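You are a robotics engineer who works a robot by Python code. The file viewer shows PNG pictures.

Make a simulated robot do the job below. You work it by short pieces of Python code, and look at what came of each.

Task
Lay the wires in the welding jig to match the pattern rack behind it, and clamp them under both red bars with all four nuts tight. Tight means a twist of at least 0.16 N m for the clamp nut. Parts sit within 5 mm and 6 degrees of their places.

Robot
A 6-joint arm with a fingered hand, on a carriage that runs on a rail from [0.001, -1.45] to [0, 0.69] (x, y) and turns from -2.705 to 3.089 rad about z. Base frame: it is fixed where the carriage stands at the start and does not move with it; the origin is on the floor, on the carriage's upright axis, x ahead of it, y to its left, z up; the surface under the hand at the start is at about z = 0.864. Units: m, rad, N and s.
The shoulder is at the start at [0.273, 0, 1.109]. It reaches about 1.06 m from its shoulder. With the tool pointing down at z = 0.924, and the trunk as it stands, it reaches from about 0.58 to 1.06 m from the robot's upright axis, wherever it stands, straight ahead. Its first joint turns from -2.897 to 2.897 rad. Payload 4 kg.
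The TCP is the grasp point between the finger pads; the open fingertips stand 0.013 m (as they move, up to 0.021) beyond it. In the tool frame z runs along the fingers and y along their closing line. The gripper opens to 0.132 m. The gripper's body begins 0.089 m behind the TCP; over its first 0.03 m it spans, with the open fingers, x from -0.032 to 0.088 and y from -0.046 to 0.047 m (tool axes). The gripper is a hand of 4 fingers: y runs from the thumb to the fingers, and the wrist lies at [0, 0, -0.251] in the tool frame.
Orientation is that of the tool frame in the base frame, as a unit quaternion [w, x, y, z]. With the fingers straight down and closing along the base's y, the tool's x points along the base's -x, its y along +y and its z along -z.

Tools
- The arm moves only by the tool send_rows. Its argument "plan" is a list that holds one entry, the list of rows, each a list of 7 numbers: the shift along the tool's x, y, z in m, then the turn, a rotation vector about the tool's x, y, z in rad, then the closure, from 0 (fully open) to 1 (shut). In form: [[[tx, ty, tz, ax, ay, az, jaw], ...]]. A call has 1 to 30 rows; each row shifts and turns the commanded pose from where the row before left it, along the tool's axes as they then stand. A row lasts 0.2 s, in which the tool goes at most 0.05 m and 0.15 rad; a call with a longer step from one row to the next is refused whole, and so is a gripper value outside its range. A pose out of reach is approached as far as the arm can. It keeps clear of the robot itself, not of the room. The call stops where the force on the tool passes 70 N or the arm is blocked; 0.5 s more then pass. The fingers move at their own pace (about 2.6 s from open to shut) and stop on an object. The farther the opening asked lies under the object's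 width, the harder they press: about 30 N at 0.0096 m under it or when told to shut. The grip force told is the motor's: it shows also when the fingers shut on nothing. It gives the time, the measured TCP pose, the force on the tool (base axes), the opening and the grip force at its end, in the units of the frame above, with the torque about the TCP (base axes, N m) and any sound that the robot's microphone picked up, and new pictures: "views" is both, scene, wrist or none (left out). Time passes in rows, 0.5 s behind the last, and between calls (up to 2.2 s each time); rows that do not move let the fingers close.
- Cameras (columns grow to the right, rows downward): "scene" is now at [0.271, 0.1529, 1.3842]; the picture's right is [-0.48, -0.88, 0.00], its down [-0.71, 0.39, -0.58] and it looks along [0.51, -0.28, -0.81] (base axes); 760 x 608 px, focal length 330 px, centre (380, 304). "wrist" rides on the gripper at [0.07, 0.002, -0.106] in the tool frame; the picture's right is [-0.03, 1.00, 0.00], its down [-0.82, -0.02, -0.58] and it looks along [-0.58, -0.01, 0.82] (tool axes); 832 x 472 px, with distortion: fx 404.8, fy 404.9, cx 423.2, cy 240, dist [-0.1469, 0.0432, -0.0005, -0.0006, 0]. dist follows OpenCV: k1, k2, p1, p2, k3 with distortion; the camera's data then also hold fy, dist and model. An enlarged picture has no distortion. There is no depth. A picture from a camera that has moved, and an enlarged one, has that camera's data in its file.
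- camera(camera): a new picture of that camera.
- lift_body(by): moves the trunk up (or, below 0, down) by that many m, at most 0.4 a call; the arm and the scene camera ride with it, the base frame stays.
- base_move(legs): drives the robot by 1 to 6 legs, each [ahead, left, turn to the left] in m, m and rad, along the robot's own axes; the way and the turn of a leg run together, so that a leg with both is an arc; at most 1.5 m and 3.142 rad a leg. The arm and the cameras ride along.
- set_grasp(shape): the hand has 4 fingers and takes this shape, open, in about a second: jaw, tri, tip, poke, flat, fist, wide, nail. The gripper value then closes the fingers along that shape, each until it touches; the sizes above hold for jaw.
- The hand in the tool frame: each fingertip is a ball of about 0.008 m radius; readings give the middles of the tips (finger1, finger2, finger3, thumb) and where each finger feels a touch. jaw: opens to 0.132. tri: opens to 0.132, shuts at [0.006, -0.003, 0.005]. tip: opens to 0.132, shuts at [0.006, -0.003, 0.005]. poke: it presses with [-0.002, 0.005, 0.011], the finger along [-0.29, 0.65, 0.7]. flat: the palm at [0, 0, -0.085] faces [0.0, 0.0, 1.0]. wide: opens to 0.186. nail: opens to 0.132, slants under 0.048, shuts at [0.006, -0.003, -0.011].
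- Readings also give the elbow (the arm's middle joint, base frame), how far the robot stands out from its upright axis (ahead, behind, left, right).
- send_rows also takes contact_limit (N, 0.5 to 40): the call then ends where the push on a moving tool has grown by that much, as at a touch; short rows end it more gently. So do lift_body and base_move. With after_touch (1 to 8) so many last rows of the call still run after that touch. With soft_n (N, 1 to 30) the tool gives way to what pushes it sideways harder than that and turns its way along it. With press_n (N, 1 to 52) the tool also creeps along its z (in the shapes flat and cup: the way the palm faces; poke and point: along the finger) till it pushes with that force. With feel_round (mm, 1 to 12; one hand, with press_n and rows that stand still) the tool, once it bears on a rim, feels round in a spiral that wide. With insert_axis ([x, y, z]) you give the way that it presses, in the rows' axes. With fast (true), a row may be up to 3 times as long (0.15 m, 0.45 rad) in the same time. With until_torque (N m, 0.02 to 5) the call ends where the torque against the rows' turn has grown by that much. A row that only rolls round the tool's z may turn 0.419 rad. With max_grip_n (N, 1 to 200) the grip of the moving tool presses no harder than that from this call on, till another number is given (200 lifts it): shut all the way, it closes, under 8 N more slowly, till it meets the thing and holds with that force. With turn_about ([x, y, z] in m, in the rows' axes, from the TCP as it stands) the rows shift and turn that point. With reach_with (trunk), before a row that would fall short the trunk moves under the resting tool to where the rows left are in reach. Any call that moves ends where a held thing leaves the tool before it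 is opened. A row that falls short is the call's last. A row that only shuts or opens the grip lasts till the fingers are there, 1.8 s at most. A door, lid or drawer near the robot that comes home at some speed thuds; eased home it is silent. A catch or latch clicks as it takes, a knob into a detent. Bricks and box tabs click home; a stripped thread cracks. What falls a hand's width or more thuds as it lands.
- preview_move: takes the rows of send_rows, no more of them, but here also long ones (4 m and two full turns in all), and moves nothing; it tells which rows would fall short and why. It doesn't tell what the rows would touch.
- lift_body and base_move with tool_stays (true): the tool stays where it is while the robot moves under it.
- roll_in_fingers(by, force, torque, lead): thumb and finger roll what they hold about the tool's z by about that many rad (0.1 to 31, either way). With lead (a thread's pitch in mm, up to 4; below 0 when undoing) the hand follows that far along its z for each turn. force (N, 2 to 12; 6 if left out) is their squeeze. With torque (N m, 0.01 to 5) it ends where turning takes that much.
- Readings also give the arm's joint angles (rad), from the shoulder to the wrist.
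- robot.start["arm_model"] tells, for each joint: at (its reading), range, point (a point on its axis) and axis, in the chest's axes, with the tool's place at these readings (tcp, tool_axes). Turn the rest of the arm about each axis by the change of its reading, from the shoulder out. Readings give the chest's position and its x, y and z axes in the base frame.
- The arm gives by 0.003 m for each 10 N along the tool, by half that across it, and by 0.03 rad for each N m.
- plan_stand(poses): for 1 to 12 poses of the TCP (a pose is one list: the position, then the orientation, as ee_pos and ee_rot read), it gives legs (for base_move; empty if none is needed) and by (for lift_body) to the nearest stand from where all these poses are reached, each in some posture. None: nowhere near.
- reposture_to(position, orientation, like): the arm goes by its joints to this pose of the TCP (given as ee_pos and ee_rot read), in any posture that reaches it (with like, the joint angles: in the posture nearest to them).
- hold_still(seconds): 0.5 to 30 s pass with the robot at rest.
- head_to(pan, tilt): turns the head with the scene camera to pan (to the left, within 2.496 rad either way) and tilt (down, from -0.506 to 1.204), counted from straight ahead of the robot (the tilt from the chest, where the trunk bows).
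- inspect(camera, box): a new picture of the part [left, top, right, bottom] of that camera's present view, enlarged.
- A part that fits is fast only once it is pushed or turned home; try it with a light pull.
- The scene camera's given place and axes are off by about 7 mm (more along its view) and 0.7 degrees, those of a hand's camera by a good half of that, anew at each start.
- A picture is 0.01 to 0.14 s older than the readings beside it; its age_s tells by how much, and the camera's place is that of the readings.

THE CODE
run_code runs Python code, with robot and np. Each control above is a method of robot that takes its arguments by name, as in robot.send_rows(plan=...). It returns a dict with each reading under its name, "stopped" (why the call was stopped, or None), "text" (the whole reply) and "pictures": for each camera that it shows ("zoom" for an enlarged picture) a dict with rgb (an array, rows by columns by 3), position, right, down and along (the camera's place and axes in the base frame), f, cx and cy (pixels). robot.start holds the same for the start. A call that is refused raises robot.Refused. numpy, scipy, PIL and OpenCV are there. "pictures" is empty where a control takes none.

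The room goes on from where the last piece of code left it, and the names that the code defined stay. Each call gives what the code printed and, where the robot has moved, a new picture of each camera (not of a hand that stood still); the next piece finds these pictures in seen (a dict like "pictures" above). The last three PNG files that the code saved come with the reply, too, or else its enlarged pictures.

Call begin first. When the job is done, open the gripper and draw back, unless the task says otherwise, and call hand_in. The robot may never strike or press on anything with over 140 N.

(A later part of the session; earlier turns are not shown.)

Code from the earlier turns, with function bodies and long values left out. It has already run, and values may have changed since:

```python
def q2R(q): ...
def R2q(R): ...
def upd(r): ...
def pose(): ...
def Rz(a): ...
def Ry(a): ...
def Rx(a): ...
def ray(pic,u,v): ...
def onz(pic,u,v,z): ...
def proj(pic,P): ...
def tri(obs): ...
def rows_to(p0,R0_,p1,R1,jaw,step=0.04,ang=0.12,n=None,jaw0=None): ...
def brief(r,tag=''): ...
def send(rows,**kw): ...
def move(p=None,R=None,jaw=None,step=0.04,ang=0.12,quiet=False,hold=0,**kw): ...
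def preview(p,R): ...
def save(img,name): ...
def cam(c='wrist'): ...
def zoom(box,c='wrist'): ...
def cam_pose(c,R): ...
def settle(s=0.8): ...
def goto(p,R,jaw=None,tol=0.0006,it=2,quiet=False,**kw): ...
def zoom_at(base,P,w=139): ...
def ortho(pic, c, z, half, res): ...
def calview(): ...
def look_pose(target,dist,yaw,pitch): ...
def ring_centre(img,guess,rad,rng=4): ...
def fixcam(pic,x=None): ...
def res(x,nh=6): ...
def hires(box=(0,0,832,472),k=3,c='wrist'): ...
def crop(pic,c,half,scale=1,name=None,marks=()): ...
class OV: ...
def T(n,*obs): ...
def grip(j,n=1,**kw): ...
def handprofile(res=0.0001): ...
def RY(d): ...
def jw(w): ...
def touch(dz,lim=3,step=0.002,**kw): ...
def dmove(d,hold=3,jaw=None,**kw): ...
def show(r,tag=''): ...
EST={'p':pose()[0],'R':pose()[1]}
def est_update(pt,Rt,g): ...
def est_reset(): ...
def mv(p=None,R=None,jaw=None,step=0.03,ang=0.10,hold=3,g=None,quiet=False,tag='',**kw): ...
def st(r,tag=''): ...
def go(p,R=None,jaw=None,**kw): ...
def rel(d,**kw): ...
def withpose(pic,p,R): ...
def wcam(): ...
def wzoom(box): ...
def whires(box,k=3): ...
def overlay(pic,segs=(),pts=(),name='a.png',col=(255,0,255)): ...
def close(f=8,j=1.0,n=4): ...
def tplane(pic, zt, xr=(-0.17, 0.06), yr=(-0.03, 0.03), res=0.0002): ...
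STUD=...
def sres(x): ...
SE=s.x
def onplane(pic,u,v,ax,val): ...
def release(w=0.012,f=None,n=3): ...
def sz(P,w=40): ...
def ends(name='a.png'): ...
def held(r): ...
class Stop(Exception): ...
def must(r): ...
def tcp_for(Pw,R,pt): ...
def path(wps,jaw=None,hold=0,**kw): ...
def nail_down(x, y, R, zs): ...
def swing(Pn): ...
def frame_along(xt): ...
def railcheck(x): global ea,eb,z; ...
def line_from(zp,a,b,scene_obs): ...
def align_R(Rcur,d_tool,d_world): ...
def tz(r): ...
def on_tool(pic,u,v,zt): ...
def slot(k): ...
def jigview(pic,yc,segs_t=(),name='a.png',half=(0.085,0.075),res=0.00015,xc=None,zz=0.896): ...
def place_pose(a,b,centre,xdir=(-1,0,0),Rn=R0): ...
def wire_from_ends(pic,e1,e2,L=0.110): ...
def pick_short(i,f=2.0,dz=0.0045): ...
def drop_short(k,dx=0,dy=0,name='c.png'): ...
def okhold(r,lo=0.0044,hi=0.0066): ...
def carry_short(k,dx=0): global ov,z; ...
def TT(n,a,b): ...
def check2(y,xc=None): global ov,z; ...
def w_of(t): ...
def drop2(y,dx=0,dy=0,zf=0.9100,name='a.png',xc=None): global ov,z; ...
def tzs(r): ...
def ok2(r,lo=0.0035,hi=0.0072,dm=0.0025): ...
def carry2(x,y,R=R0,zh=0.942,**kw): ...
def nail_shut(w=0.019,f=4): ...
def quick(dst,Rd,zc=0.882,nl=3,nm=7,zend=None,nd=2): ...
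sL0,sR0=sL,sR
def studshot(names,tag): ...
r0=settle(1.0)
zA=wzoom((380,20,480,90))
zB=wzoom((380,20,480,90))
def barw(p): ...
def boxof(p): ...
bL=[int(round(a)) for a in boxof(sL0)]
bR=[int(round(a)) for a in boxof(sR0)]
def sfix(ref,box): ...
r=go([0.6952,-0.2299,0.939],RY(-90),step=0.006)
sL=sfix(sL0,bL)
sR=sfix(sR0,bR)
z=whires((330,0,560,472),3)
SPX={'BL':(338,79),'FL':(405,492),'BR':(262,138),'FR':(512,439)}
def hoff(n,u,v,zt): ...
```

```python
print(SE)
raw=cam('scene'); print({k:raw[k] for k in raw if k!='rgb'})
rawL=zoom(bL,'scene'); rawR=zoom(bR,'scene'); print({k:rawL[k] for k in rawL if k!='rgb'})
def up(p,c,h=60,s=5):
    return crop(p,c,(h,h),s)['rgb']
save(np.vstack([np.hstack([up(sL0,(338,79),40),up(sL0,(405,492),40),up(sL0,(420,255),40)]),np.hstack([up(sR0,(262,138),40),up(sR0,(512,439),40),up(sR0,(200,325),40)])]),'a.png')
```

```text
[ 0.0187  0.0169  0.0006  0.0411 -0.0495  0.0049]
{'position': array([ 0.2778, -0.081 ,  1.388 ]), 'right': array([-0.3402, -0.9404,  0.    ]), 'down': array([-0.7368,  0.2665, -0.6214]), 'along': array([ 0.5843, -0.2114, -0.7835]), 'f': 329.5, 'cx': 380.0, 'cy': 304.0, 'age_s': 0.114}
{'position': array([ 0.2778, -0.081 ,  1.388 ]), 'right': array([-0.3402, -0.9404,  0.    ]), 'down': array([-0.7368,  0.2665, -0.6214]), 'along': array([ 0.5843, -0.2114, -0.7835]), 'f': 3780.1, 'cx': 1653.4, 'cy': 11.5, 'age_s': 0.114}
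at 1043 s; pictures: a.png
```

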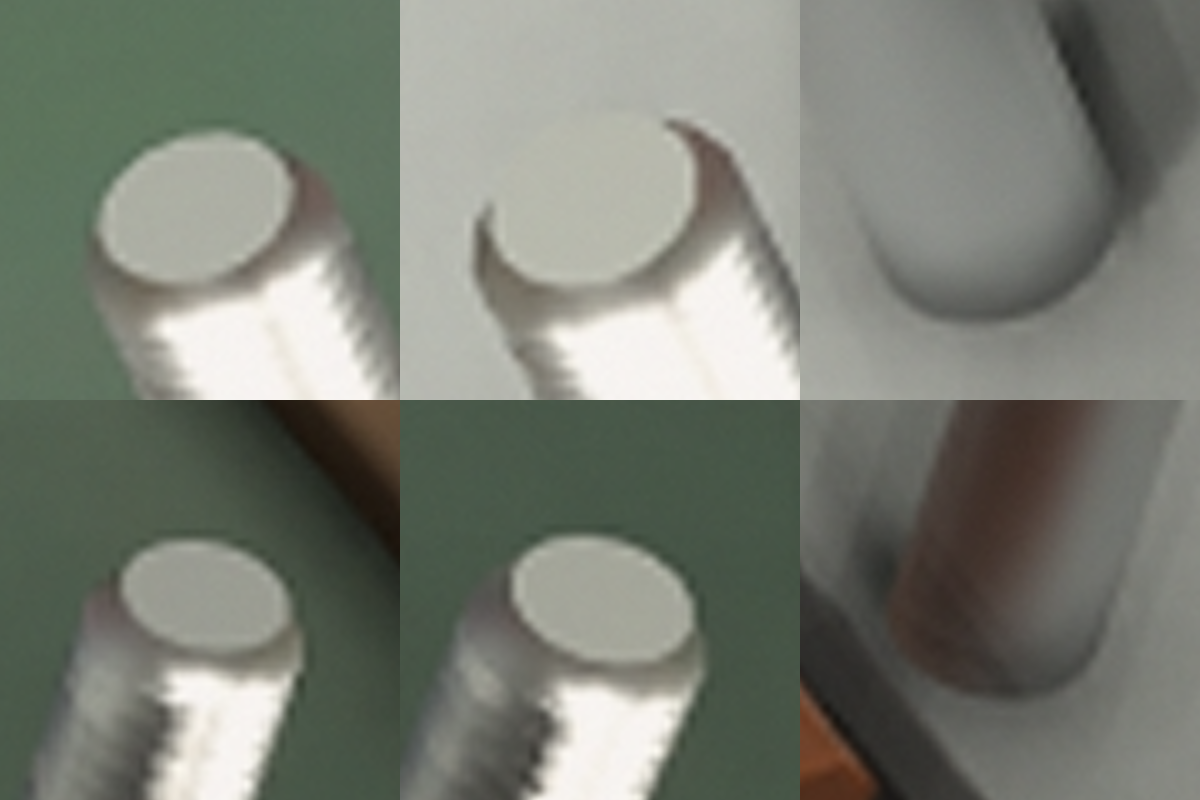

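```python
from scipy.optimize import least_squares
SPX={'BL':(337.2,80.6),'FL':(403.8,491.6),'BR':(263.2,137),'FR':(512.6,438.6)}
obs=[(rawL if n[1]=='L' else rawR,STUD[n],SPX[n],1.5) for n in SPX]+[(rawL,[*STUD['BL'][:2],0.871],(418,261),3),(rawR,[*STUD['BR'][:2],0.871],(199.6,329),3)]
def res(x):
    o=[]
    for p,P,uv,s in obs: o+=list((proj(fixcam(p,x),P)[0]-uv)/s)
    return np.r_[o,x[:3]/0.008,x[3:6]/0.014]
f=least_squares(res,np.zeros(6)); print(f.x,np.round(f.fun,1))
SE2=f.x
for p,q in ((sL0,rawL),(sR0,rawR)):
    c=fixcam(q,SE2)
    for k in ('position','right','down','along'): p[k]=c[k]
hoff('BL',299,12,0.9387); hoff('BR',287,65,0.9387)
```

```text
[-0.0034 -0.0058 -0.      0.0025 -0.0159 -0.0043] [-0.4 -0.8 -0.   0.3  0.2 -1.   0.1  0.2  1.3  0.9 -1.   1.6 -0.4 -0.7 -0.   0.2 -1.1 -0.3]
BL dx,dy mm [0.72 1.01] per +1mm z [-0.91 -0.18]
BR dx,dy mm [ 0.22 -0.08] per +1mm z [-0.91  0.84]
at 1043 s; pictures: none, as the robot has not moved
```

```python
r=mv(EST['p']+[-0.0007,-0.0007,-0.005],Rz(np.radians(0.2))@EST['R'],step=0.002,g=0,hold=2,contact_limit=2)
sL=sfix(sL0,bL); sR=sfix(sR0,bR)
def barpred(nL,nR,zt,name='b.png'):
    ims=[]
    for n,p in ((nL,sL),(nR,sR)):
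        c=onz(p,*SPX[n],0.9218); c[2]=zt
        segs=[(c+0.005*np.array([np.cos(a),np.sin(a),0]),c+0.005*np.array([np.cos(a+0.26),np.sin(a+0.26),0]),(0,255,255)) for a in np.arange(0,6.28,0.52)]
        q=crop(p,c,(120,100),3); ims.append(overlay(q,segs,name=None))
    save(np.hstack(ims),name)
barpred('BL','BR',EST['p'][2]-0.0003)
```

```text
est [ 0.6946 -0.2306  0.934 ] rpy [ -0.   -0.  -89.8] rd [0.6931, -0.231, 0.9348] F [-0.37, 0.22, -2.31] T [-0.03, 0.0, 0.03] w 0.0167 g 25.3 {'touch': [[0.0177, 0.0098, 0.0036], [-0.0183, 0.01, 0.0044], [-0.0181, -0.0102, 0.0035], [0.019, -0.0099, 0.0033]]}
at 1044 s; pictures: scene, wrist, b.png
```

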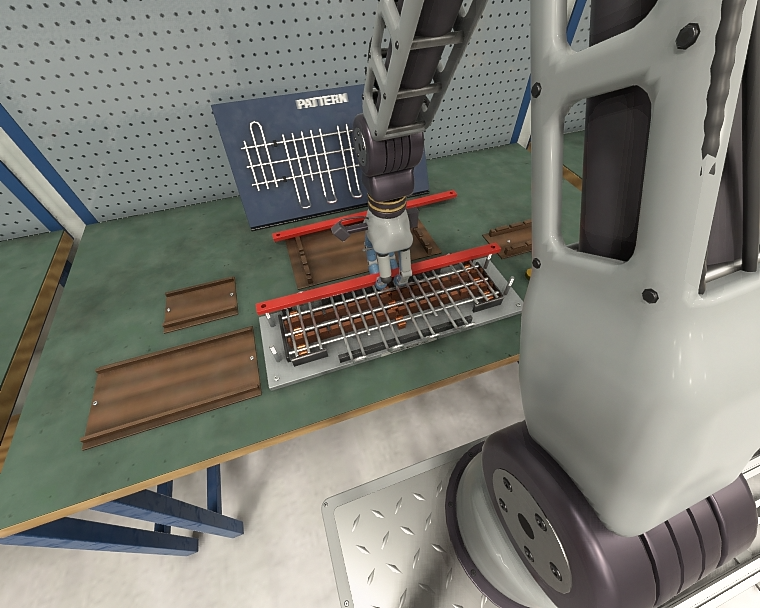

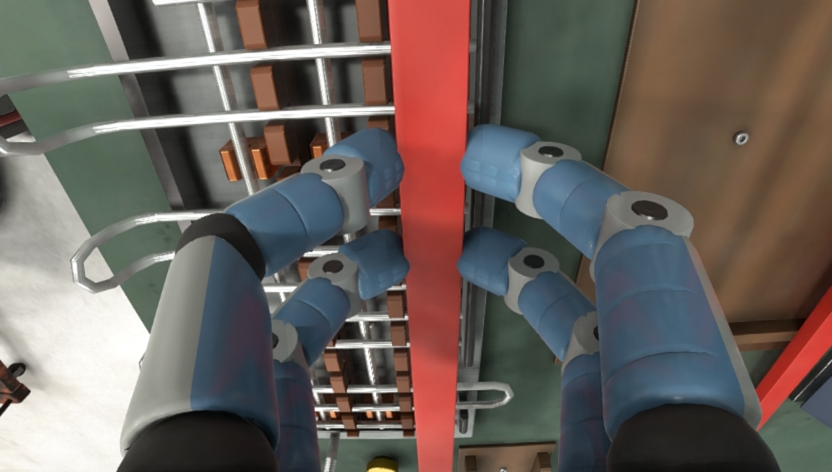

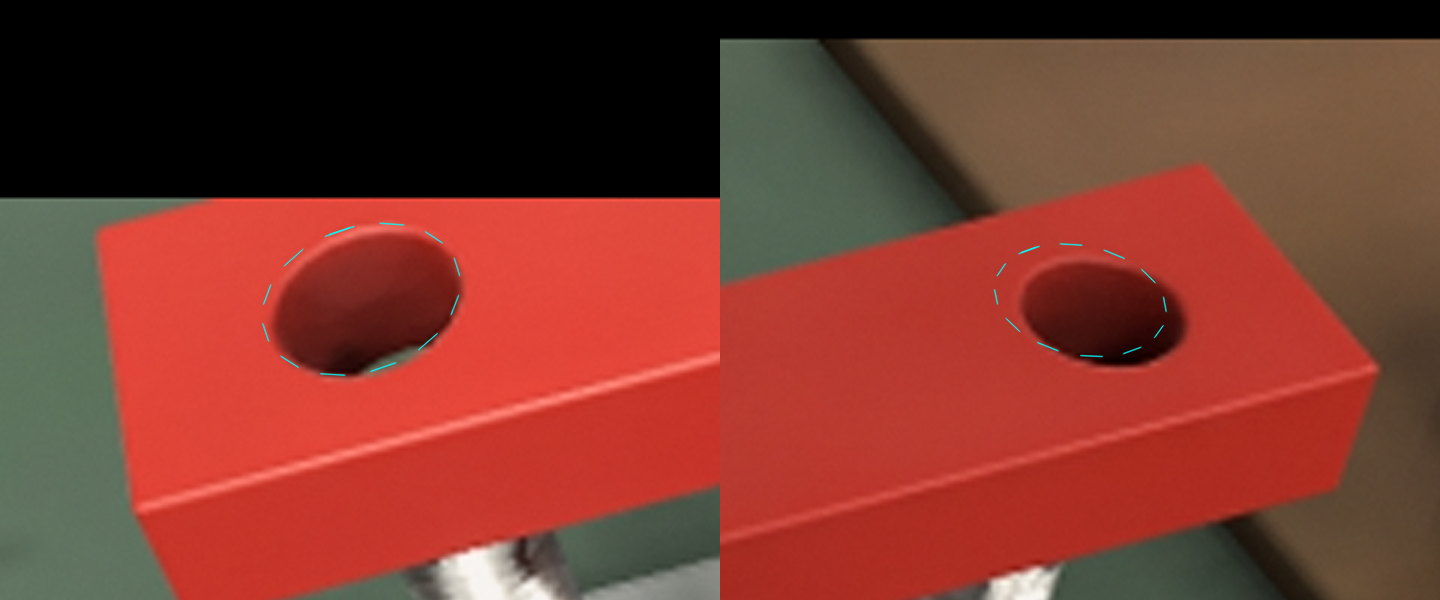

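```python
r=mv(EST['p']+[0.0007,0.0002,-0.001],Rz(np.radians(0.12))@EST['R'],step=0.002,g=0,hold=1,contact_limit=2)
if not r['stopped']: r=mv([EST['p'][0],EST['p'][1],0.922],EST['R'],step=0.0012,g=0,hold=2,contact_limit=2)
sL=sfix(sL0,bL); sR=sfix(sR0,bR)
barpred('BL','BR',EST['p'][2]-0.0003)
```

```text
est [ 0.6952 -0.2304  0.933 ] rpy [ -0.   -0.  -89.7] rd [0.6945, -0.2303, 0.9318] F [0.2, 0.5, -2.1] T [0.0, 0.0, 0.02] w 0.0167 g 24.7 {'touch': [[0.018, 0.0103, 0.0032], [-0.0181, 0.0094, 0.0042], [-0.0178, -0.0104, 0.0042], [0.0191, -0.0101, 0.0038]]} 
 est [ 0.6952 -0.2304  0.922 ] rpy [ -0.   -0.  -89.7] rd [0.6956, -0.2308, 0.9213] F [0.38, -0.26, -2.27] T [-0.01, -0.01, 0.03] w 0.0167 g 24.9 {'touch': [[0.018, 0.0096, 0.0048], [-0.0182, 0.0101, 0.0029], [-0.018, -0.0111, 0.0052], [0.0182, -0.0108, 0.0038]]}
at 1047 s; pictures: scene, wrist, b.png
```

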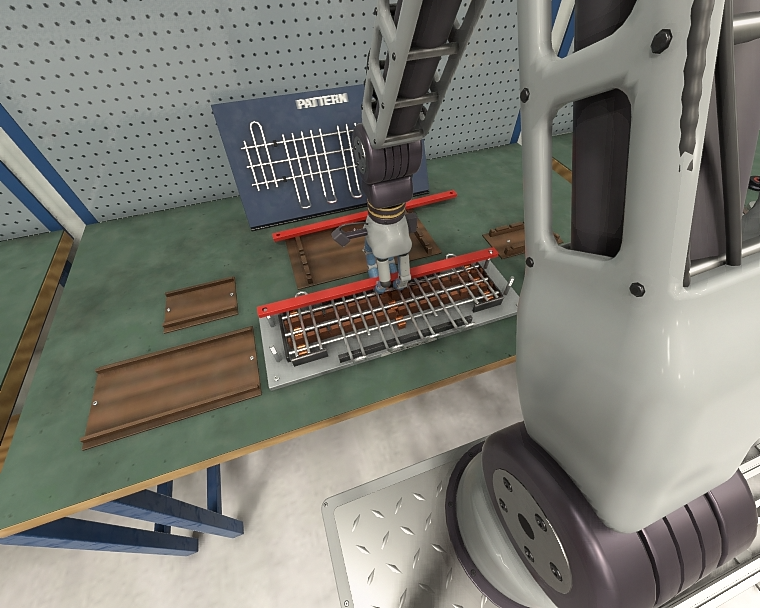

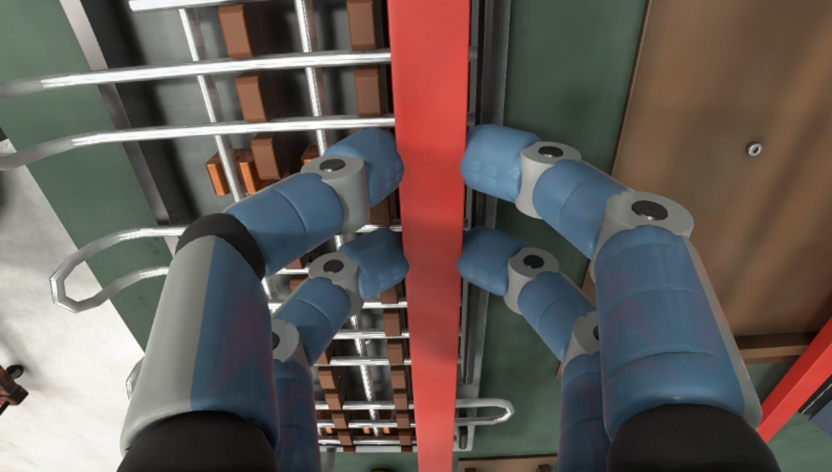

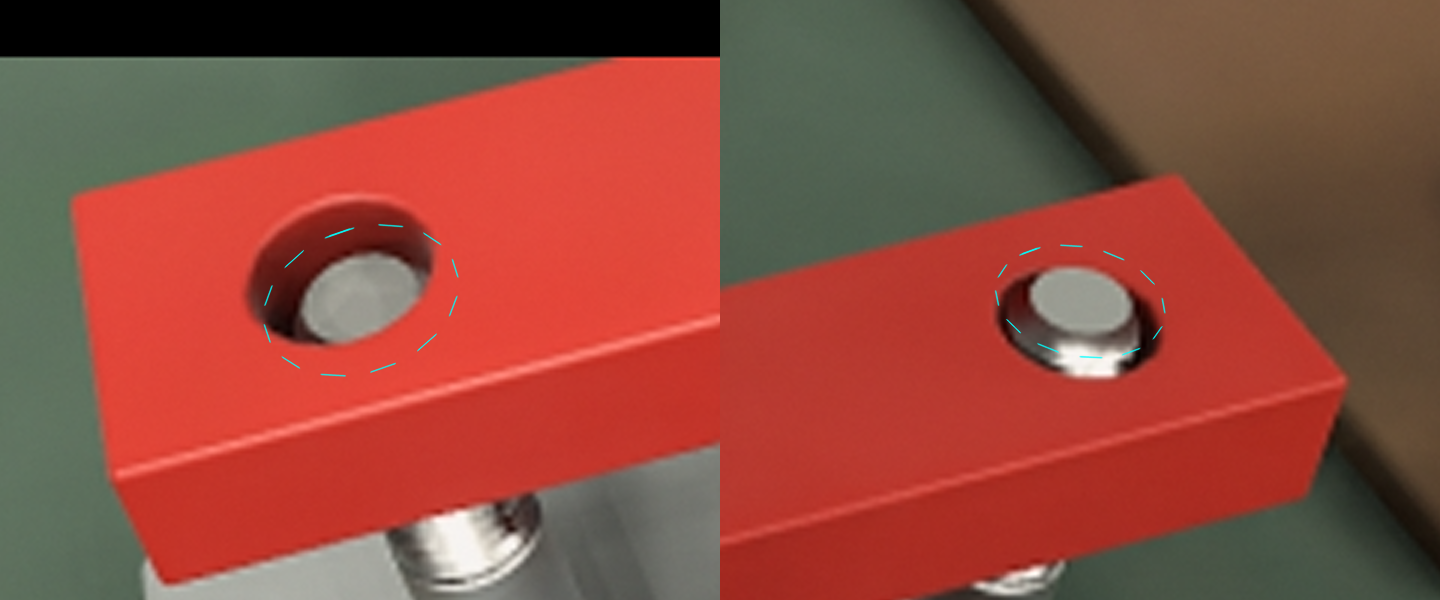

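```python
r=mv([EST['p'][0],EST['p'][1],0.906],Rx(np.radians(-0.4))@EST['R'],step=0.0015,g=0,hold=2,contact_limit=2.5)
sL=sfix(sL0,bL); sR=sfix(sR0,bR)
save(np.hstack([sL['rgb'],sR['rgb']]),'b.png')
```

```text
est [ 0.6959 -0.2301  0.9105] rpy [ -0.   -0.2 -89.9] rd [0.6959, -0.2301, 0.9105] F [-0.1, -0.1, -1.7] T [-0.01, 0.0, 0.03] w 0.017 g 24.8 {'touch': [[0.0181, 0.0101, 0.0042], [-0.0178, 0.0103, 0.0044], [-0.0176, -0.0092, 0.0042], [0.0194, -0.0107, 0.0043]]} stopped in row 10: the force on the tool changed by as much as was asked; the commanded pose now lies on the row's line, as far along as the tool got
at 1050 s; pictures: scene, wrist, b.png
```

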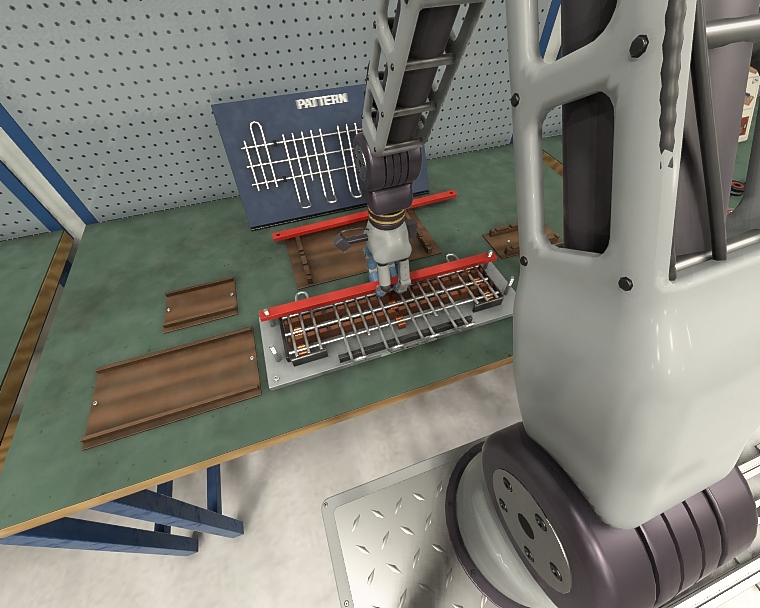

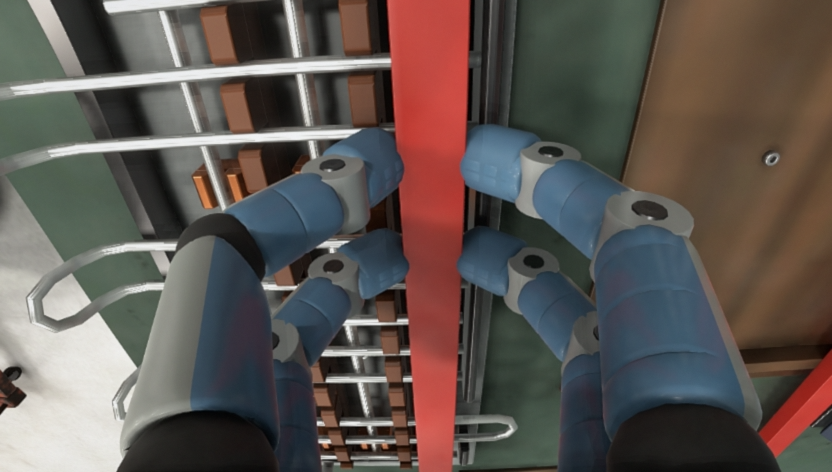

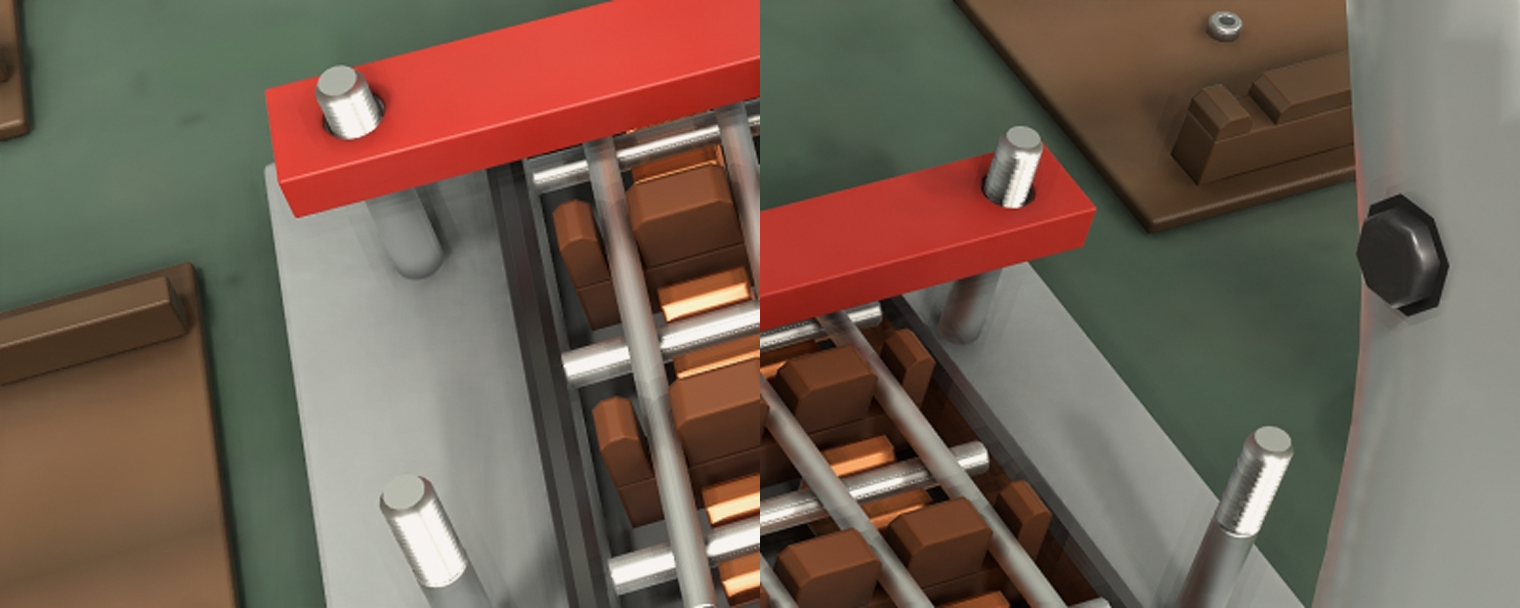

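```python
def ease():
    for f in (4,2,1.2):
        r=send([[0,0,0,0,0,0,1.0]]*6,max_grip_n=f); st(r,'ease %s'%f)
        if 'touch' not in r: break
    release(0.028)
ease()
r=mv(EST['p']+[0,0,0.05],RY(-90),step=0.01)
sL=sfix(sL0,bL); sR=sfix(sR0,bR)
save(np.hstack([sL['rgb'],sR['rgb']]),'b.png')
```

```text
ease 4 est [ 0.6959 -0.2301  0.9105] rpy [ -0.   -0.2 -89.9] rd [0.696, -0.2301, 0.911] F [0.24, -0.27, -1.56] T [0.01, 0.0, -0.02] w 0.0167 g 3.9 {'touch': [[0.0179, 0.0103, 0.0046], [-0.018, 0.0103, 0.0051], [-0.0185, -0.0093, 0.005], [0.0183, -0.0124, 0.0069]]} 
ease 2 est [ 0.6959 -0.2301  0.9105] rpy [ -0.   -0.2 -89.9] rd [0.6951, -0.2306, 0.9105] F [0.6, 0.19, -0.85] T [0.02, 0.05, 0.0] w 0.017 g 1.6 {'touch': [[0.0183, 0.0101, 0.0042], [-0.0182, 0.0101, 0.0048], [-0.0176, -0.0118, 0.007], [0.018, -0.0129, 0.0083]]} 
ease 1.2 est [ 0.6959 -0.2301  0.9105] rpy [ -0.   -0.2 -89.9] rd [0.6951, -0.2306, 0.9109] F [0.47, -0.02, -0.17] T [0.05, 0.04, 0.01] w 0.0157 g 1.2 {'touch': [[0.0178, 0.0097, 0.0058], [-0.0179, 0.0096, 0.0048], [-0.017, -0.0118, 0.0091], [0.0177, -0.0145, 0.0095]]} 
open est [ 0.6959 -0.2301  0.9105] rpy [ -0.   -0.2 -89.9] rd [0.6948, -0.2306, 0.9108] F [0.15, 0.06, 1.82] T [-0.01, 0.07, -0.06] w 0.0294 g 0.0 {'touch': [None, None, [-0.0154, -0.0224, 0.0145], None]} 
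 est [ 0.6959 -0.23    0.96  ] rpy [ -0.  -0. -90.] rd [0.6959, -0.2297, 0.9583] F [0.12, -0.17, 0.19] T [0.01, 0.0, -0.01] w 0.0285 g 0.1
at 1058 s; pictures: scene, wrist, b.png
```

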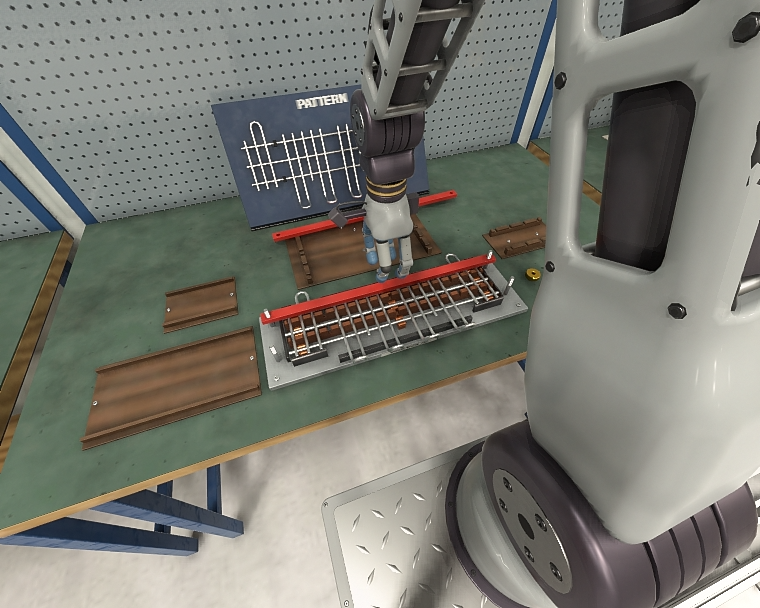

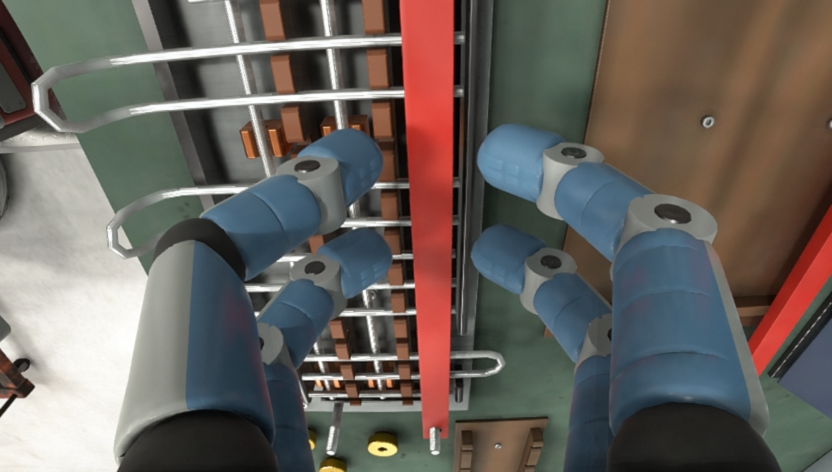

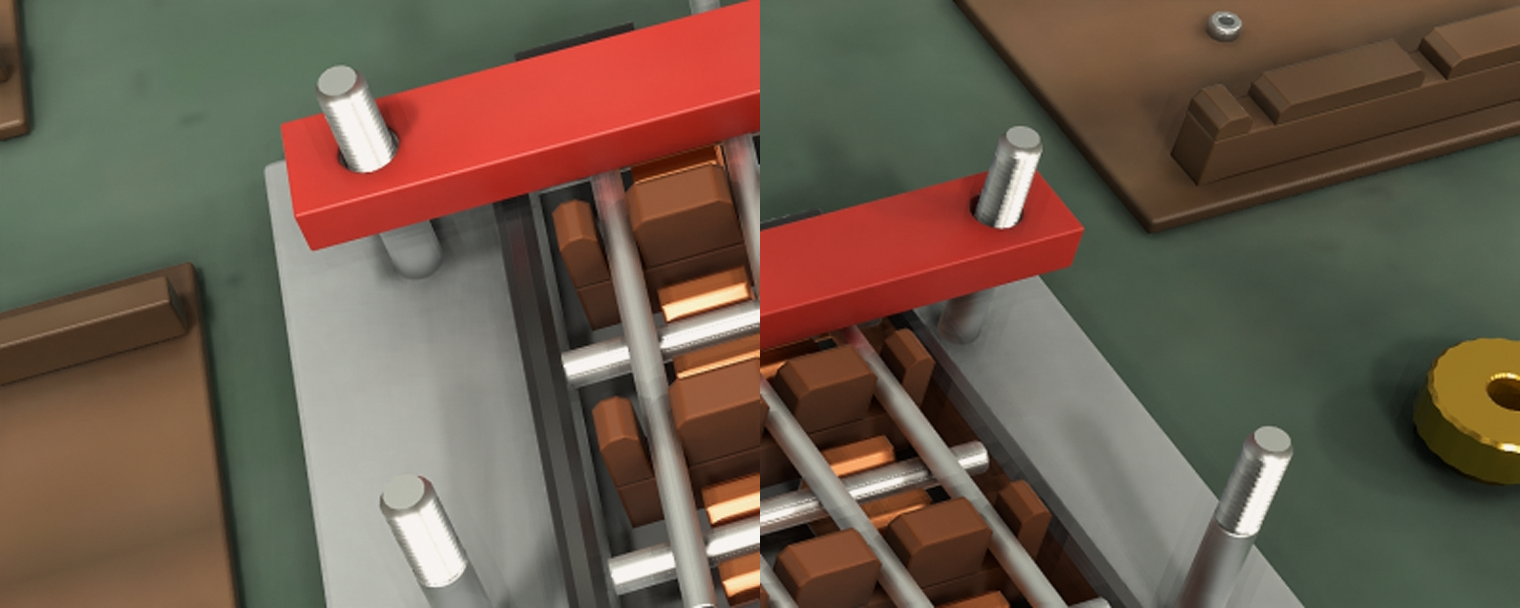

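```python
w=cam()
a=withpose(w,np.array([0.9022,-0.2299,0.9498]),RY(-90)); b=withpose(w,np.array([0.902,-0.2299,0.9148]),RY(-90)); c=withpose(w,np.array([0.903,-0.2305,0.8866]),RY(-90))
T('U',(a,677,85),(b,733,125),(c,793,163))
T('bend',(a,720,53),(b,790,76))
print(onz(a,680,30,0.866),onz(a,570,400,0.866))
r=mv([0.88,-0.28,0.99],RY(-88),jaw=jw(0.026),step=0.03,hold=0,quiet=True)
r=go([0.93,-0.28,0.95],RY(-88),step=0.015)
z=whires((200,0,800,472),2); save(z['rgb'],'b.png')
ov=OV(z,[0.95,-0.30],0.886,(0.045,0.10),0.0002,'a.png')
```

```text
U [ 0.9952 -0.1993  0.9117] [2.3 0.9 1.8]
bend [ 1.0138 -0.1864  0.9058] [0.2 0.2]
[ 1.0195 -0.1832  0.866 ] [ 1.0184 -0.469   0.866 ]
 est [ 0.9296 -0.2798  0.95  ] rpy [ -0.   0. -88.] rd [0.9283, -0.2792, 0.9499] F [0.44, 0.13, 0.13] T [-0.01, 0.0, -0.01] w 0.0279 g 0.1
at 1063 s; pictures: scene, wrist, b.png, a.png
```

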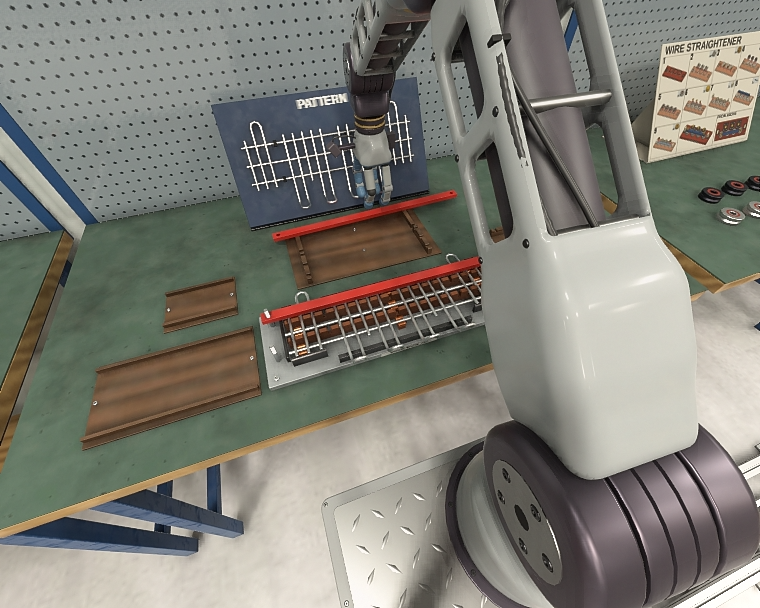

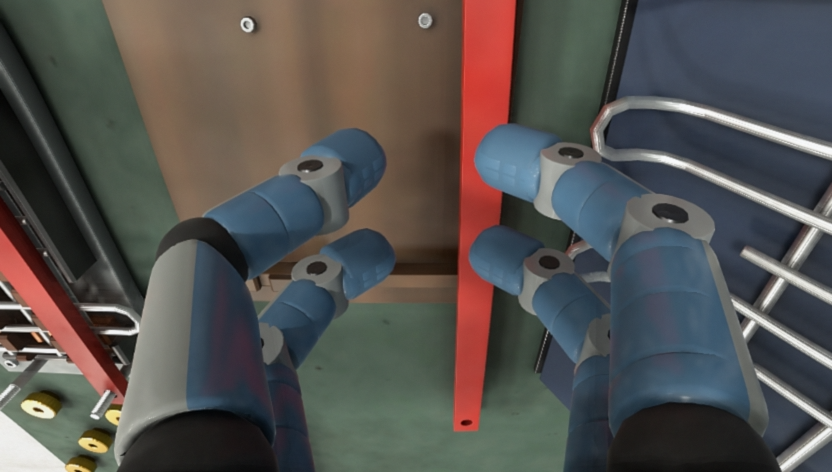

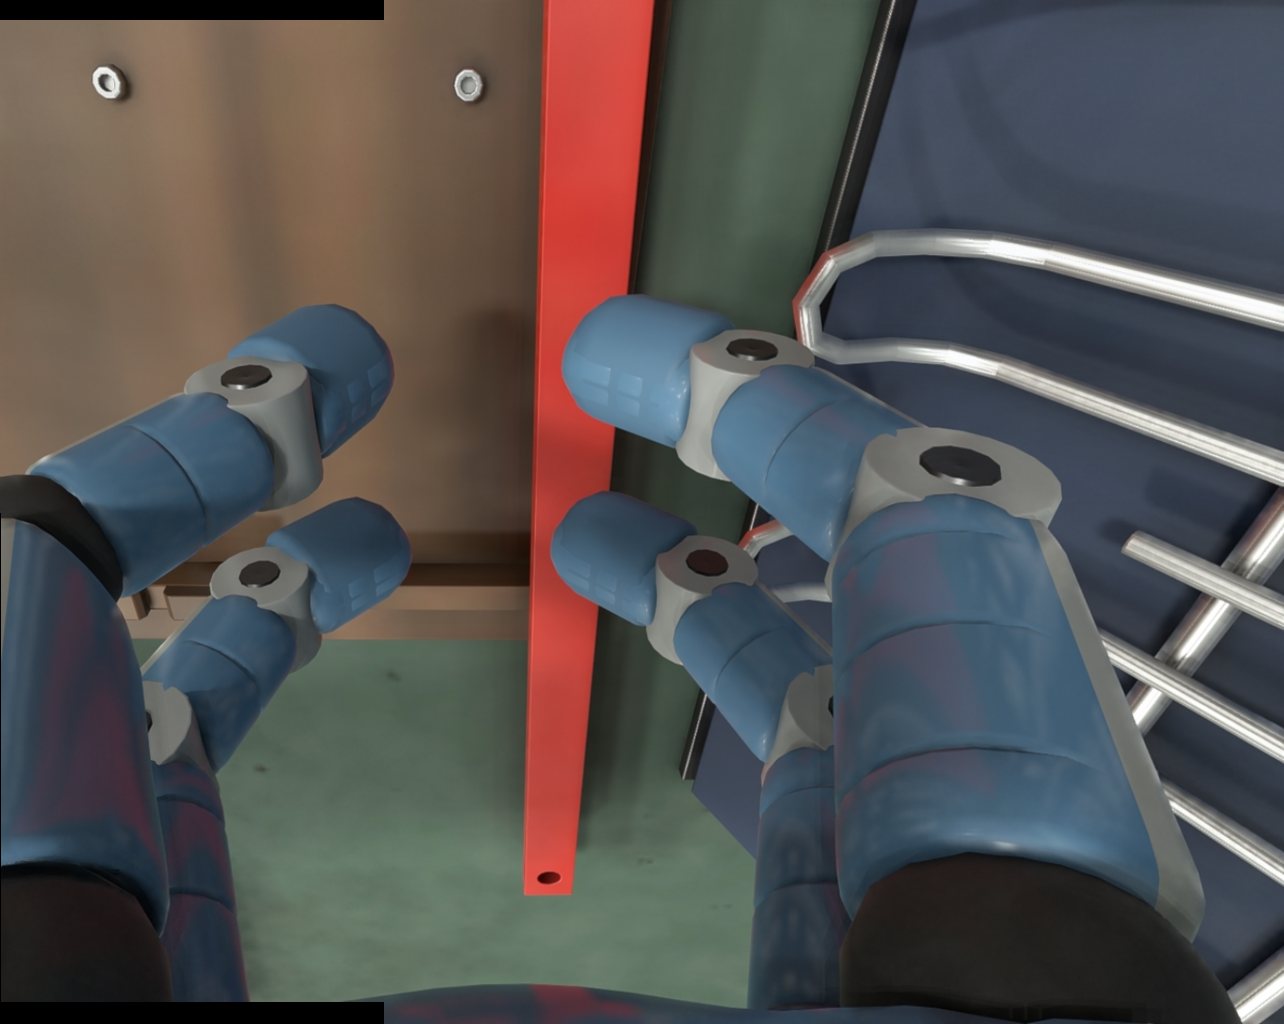

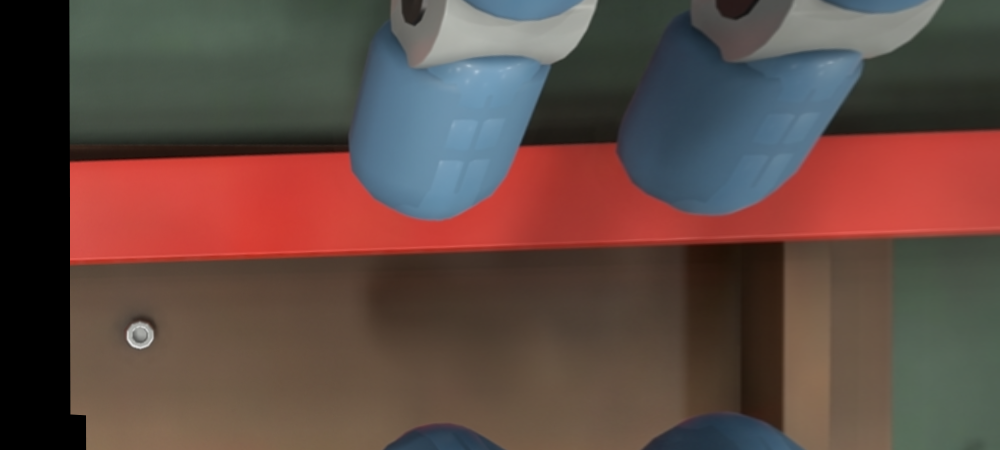

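```python
A=ov.P(100,210); B=ov.P(950,181); print(A,B)
k=(B[0]-A[0])/(B[1]-A[1]); xb=lambda y:A[0]+k*(y-A[1])
x1=xb(-0.415)-0.001; print(x1)
r=mv([0.935,-0.415,0.95],RY(-88),step=0.03,hold=0,quiet=True)
r=go([x1,-0.415,0.915],RY(-88),step=0.01,contact_limit=3)
z=whires((200,0,800,472),2); save(z['rgb'],'b.png')
ov2=OV(z,[0.96,-0.44],0.886,(0.045,0.10),0.0002,'a.png')
```

```text
[ 0.953 -0.22   0.886] [ 0.9588 -0.39    0.886 ]
0.9586529411764706
 est [ 0.9587 -0.4151  0.915 ] rpy [  0.   0. -88.] rd [0.959, -0.4154, 0.9149] F [-0.1, -0.27, -0.08] T [0.0, -0.01, -0.01] w 0.0279 g 0.0
at 1067 s; pictures: scene, wrist, b.png, a.png
```

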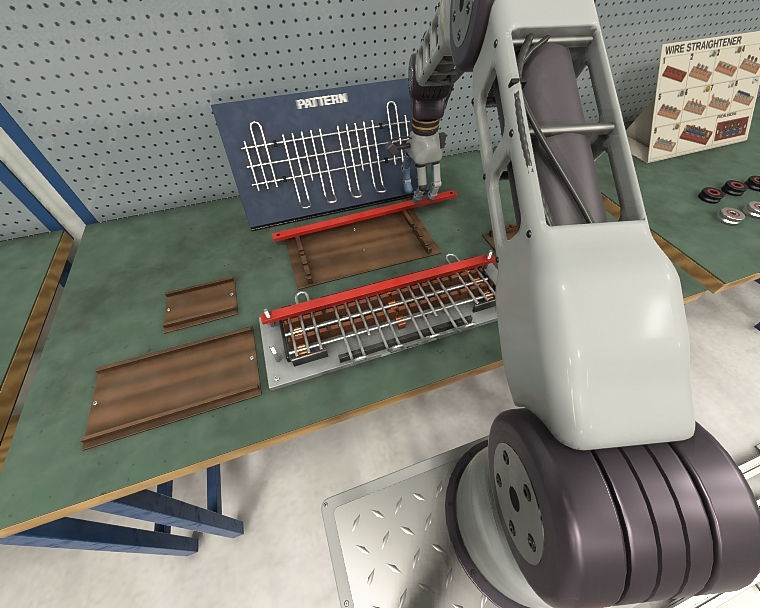

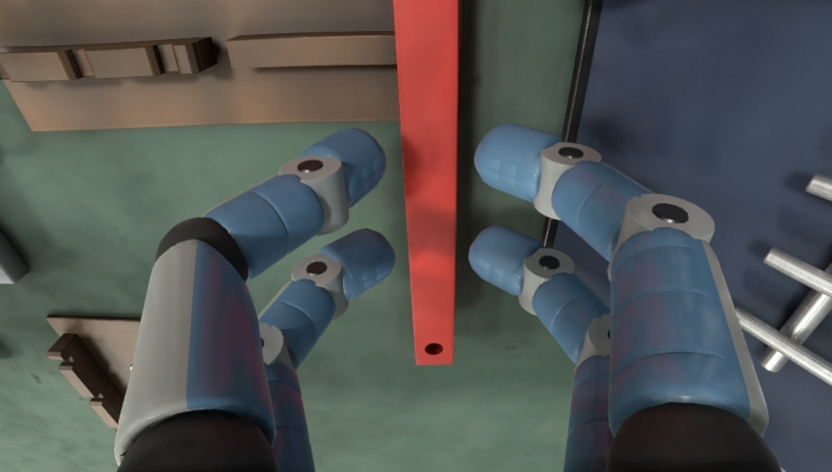

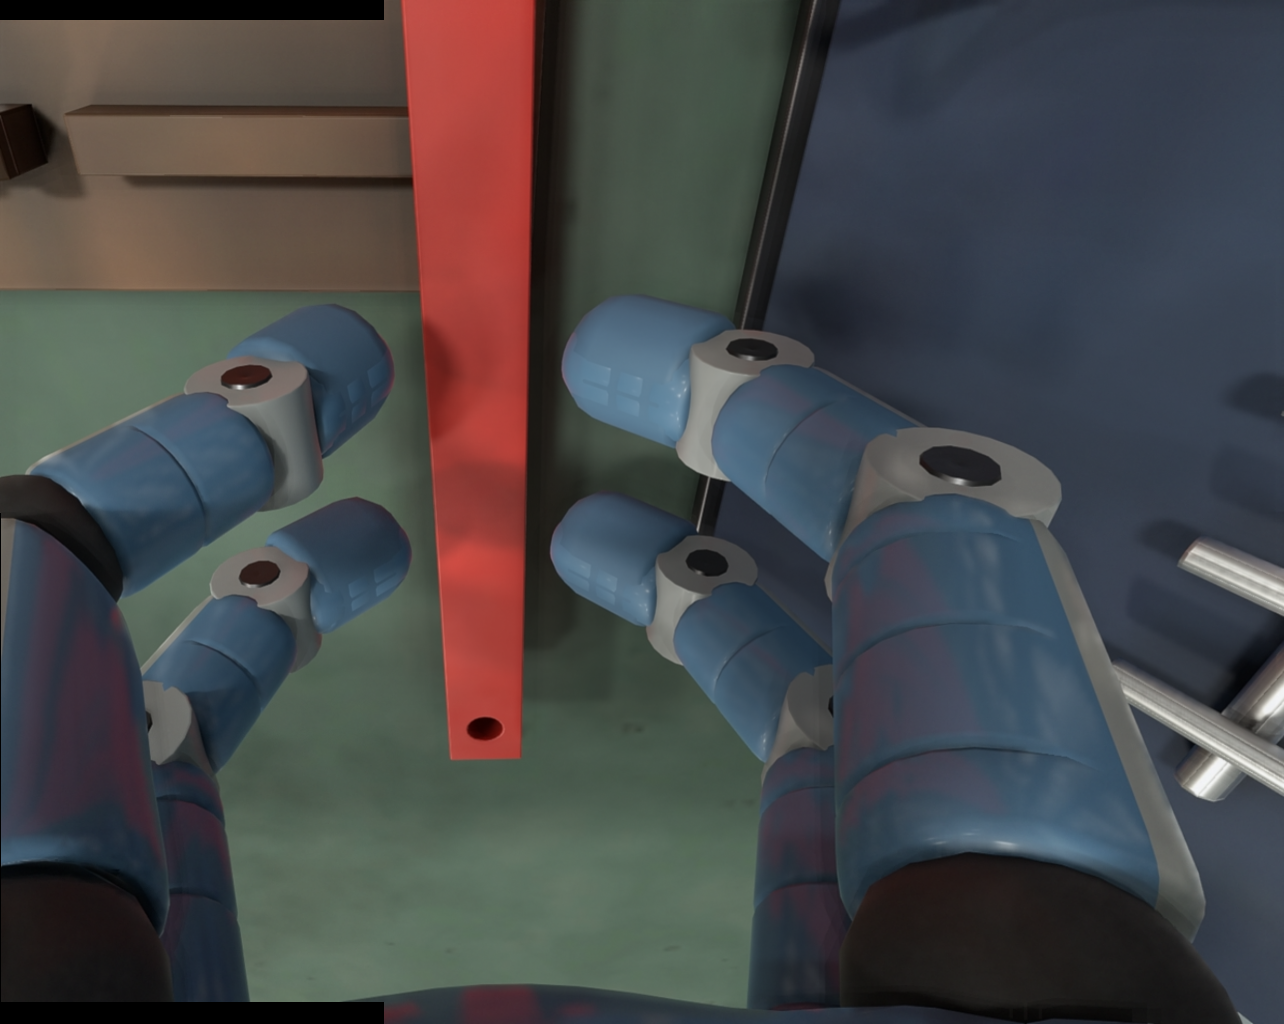

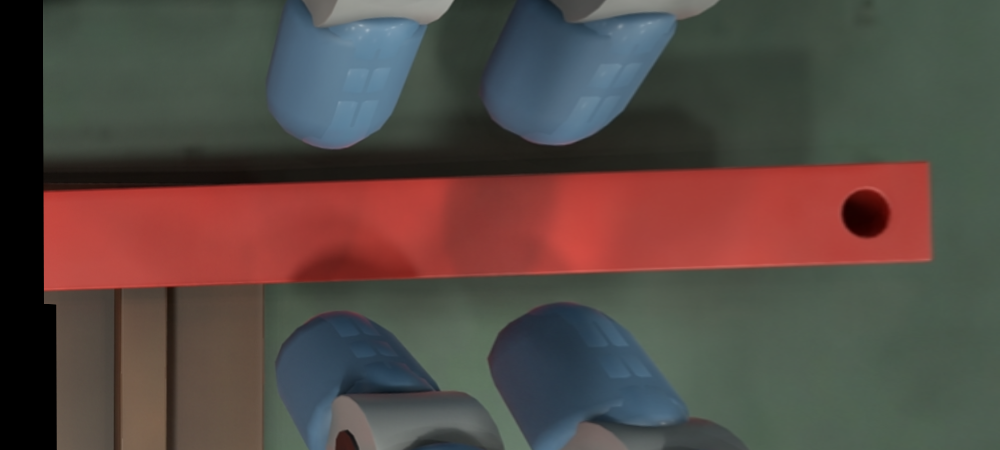

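```python
print(ov2.P(866,213))
r=must(mv([x1,-0.415,0.8868],RY(-88),step=0.003,g=0.1,hold=1,contact_limit=3))
r=close(25,j=1.0,n=5)
r=mv(EST['p']+[-0.045,0,0],RY(-90),step=0.004,g=0,hold=2,contact_limit=12)
r=release(0.030)
r=mv(EST['p']+[0,0,0.045],RY(-90),step=0.012,hold=0,quiet=True)
r=go([0.915,-0.40,0.935],RY(-90),step=0.012)
z=whires((200,0,660,472),2); ovR=OV(z,[0.915,-0.44],0.886,(0.04,0.10),0.0002,'a.png')
r=go([0.915,-0.28,0.925],RY(-90),step=0.02)
z=whires((200,0,800,472),2); save(z['rgb'],'b.png')
ov=OV(z,[0.915,-0.30],0.886,(0.04,0.10),0.0002,'c.png')
```

```text
[ 0.9624 -0.5132  0.886 ]
 est [ 0.9586 -0.415   0.8868] rpy [  0.   0. -88.] rd [0.9586, -0.4148, 0.8873] F [-0.8, 0.1, 0.6] T [0.01, -0.01, 0.03] w 0.0279 g 0.1  
close est [ 0.9586 -0.415   0.8868] rpy [  0.   0. -88.] rd [0.9587, -0.4148, 0.887] F [-0.06, -0.14, -0.05] T [-0.02, -0.01, 0.04] w 0.0169 g 24.7 {'touch': [[0.0183, 0.0099, 0.0035], [-0.0179, 0.0096, 0.0052], [-0.0179, -0.0103, 0.0033], [0.0193, -0.0097, 0.0037]]} 
[[0.0181, 0.0155, 0.0035], [-0.0183, 0.0142, 0.0047], [-0.018, -0.0133, 0.0035], [0.0187, -0.0137, 0.004]]
 est [ 0.9136 -0.415   0.8868] rpy [  0.   0. -90.] rd [0.9145, -0.4152, 0.8865] F [0.29, -0.06, 0.17] T [0.01, 0.02, -0.08] w 0.0173 g 24.7 {'touch': [[0.0189, 0.0113, 0.0044], [-0.0182, 0.0097, 0.0039], [-0.0181, -0.0108, 0.0056], [0.0186, -0.0095, 0.0045]]} 
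open est [ 0.9136 -0.415   0.8868] rpy [  0.   0. -90.] rd [0.9147, -0.415, 0.8867] F [0.04, -0.13, -0.84] T [0.0, -0.01, 0.01] w 0.0321 g 0.1  
 est [ 0.9148 -0.4002  0.9352] rpy [  0.1  -0.1 -90. ] rd [0.9141, -0.4007, 0.9356] F [-0.07, -0.1, 0.04] T [0.01, -0.02, 0.02] w 0.0321 g 0.0  
 est [ 0.9152 -0.2799  0.9251] rpy [ -0.1  -0.1 -90. ] rd [0.916, -0.2794, 0.9253] F [-0.16, -0.29, 0.29] T [-0.03, 0.0, 0.01] w 0.0321 g 0.0
at 1083 s; pictures: scene, wrist, a.png, b.png, c.png
```

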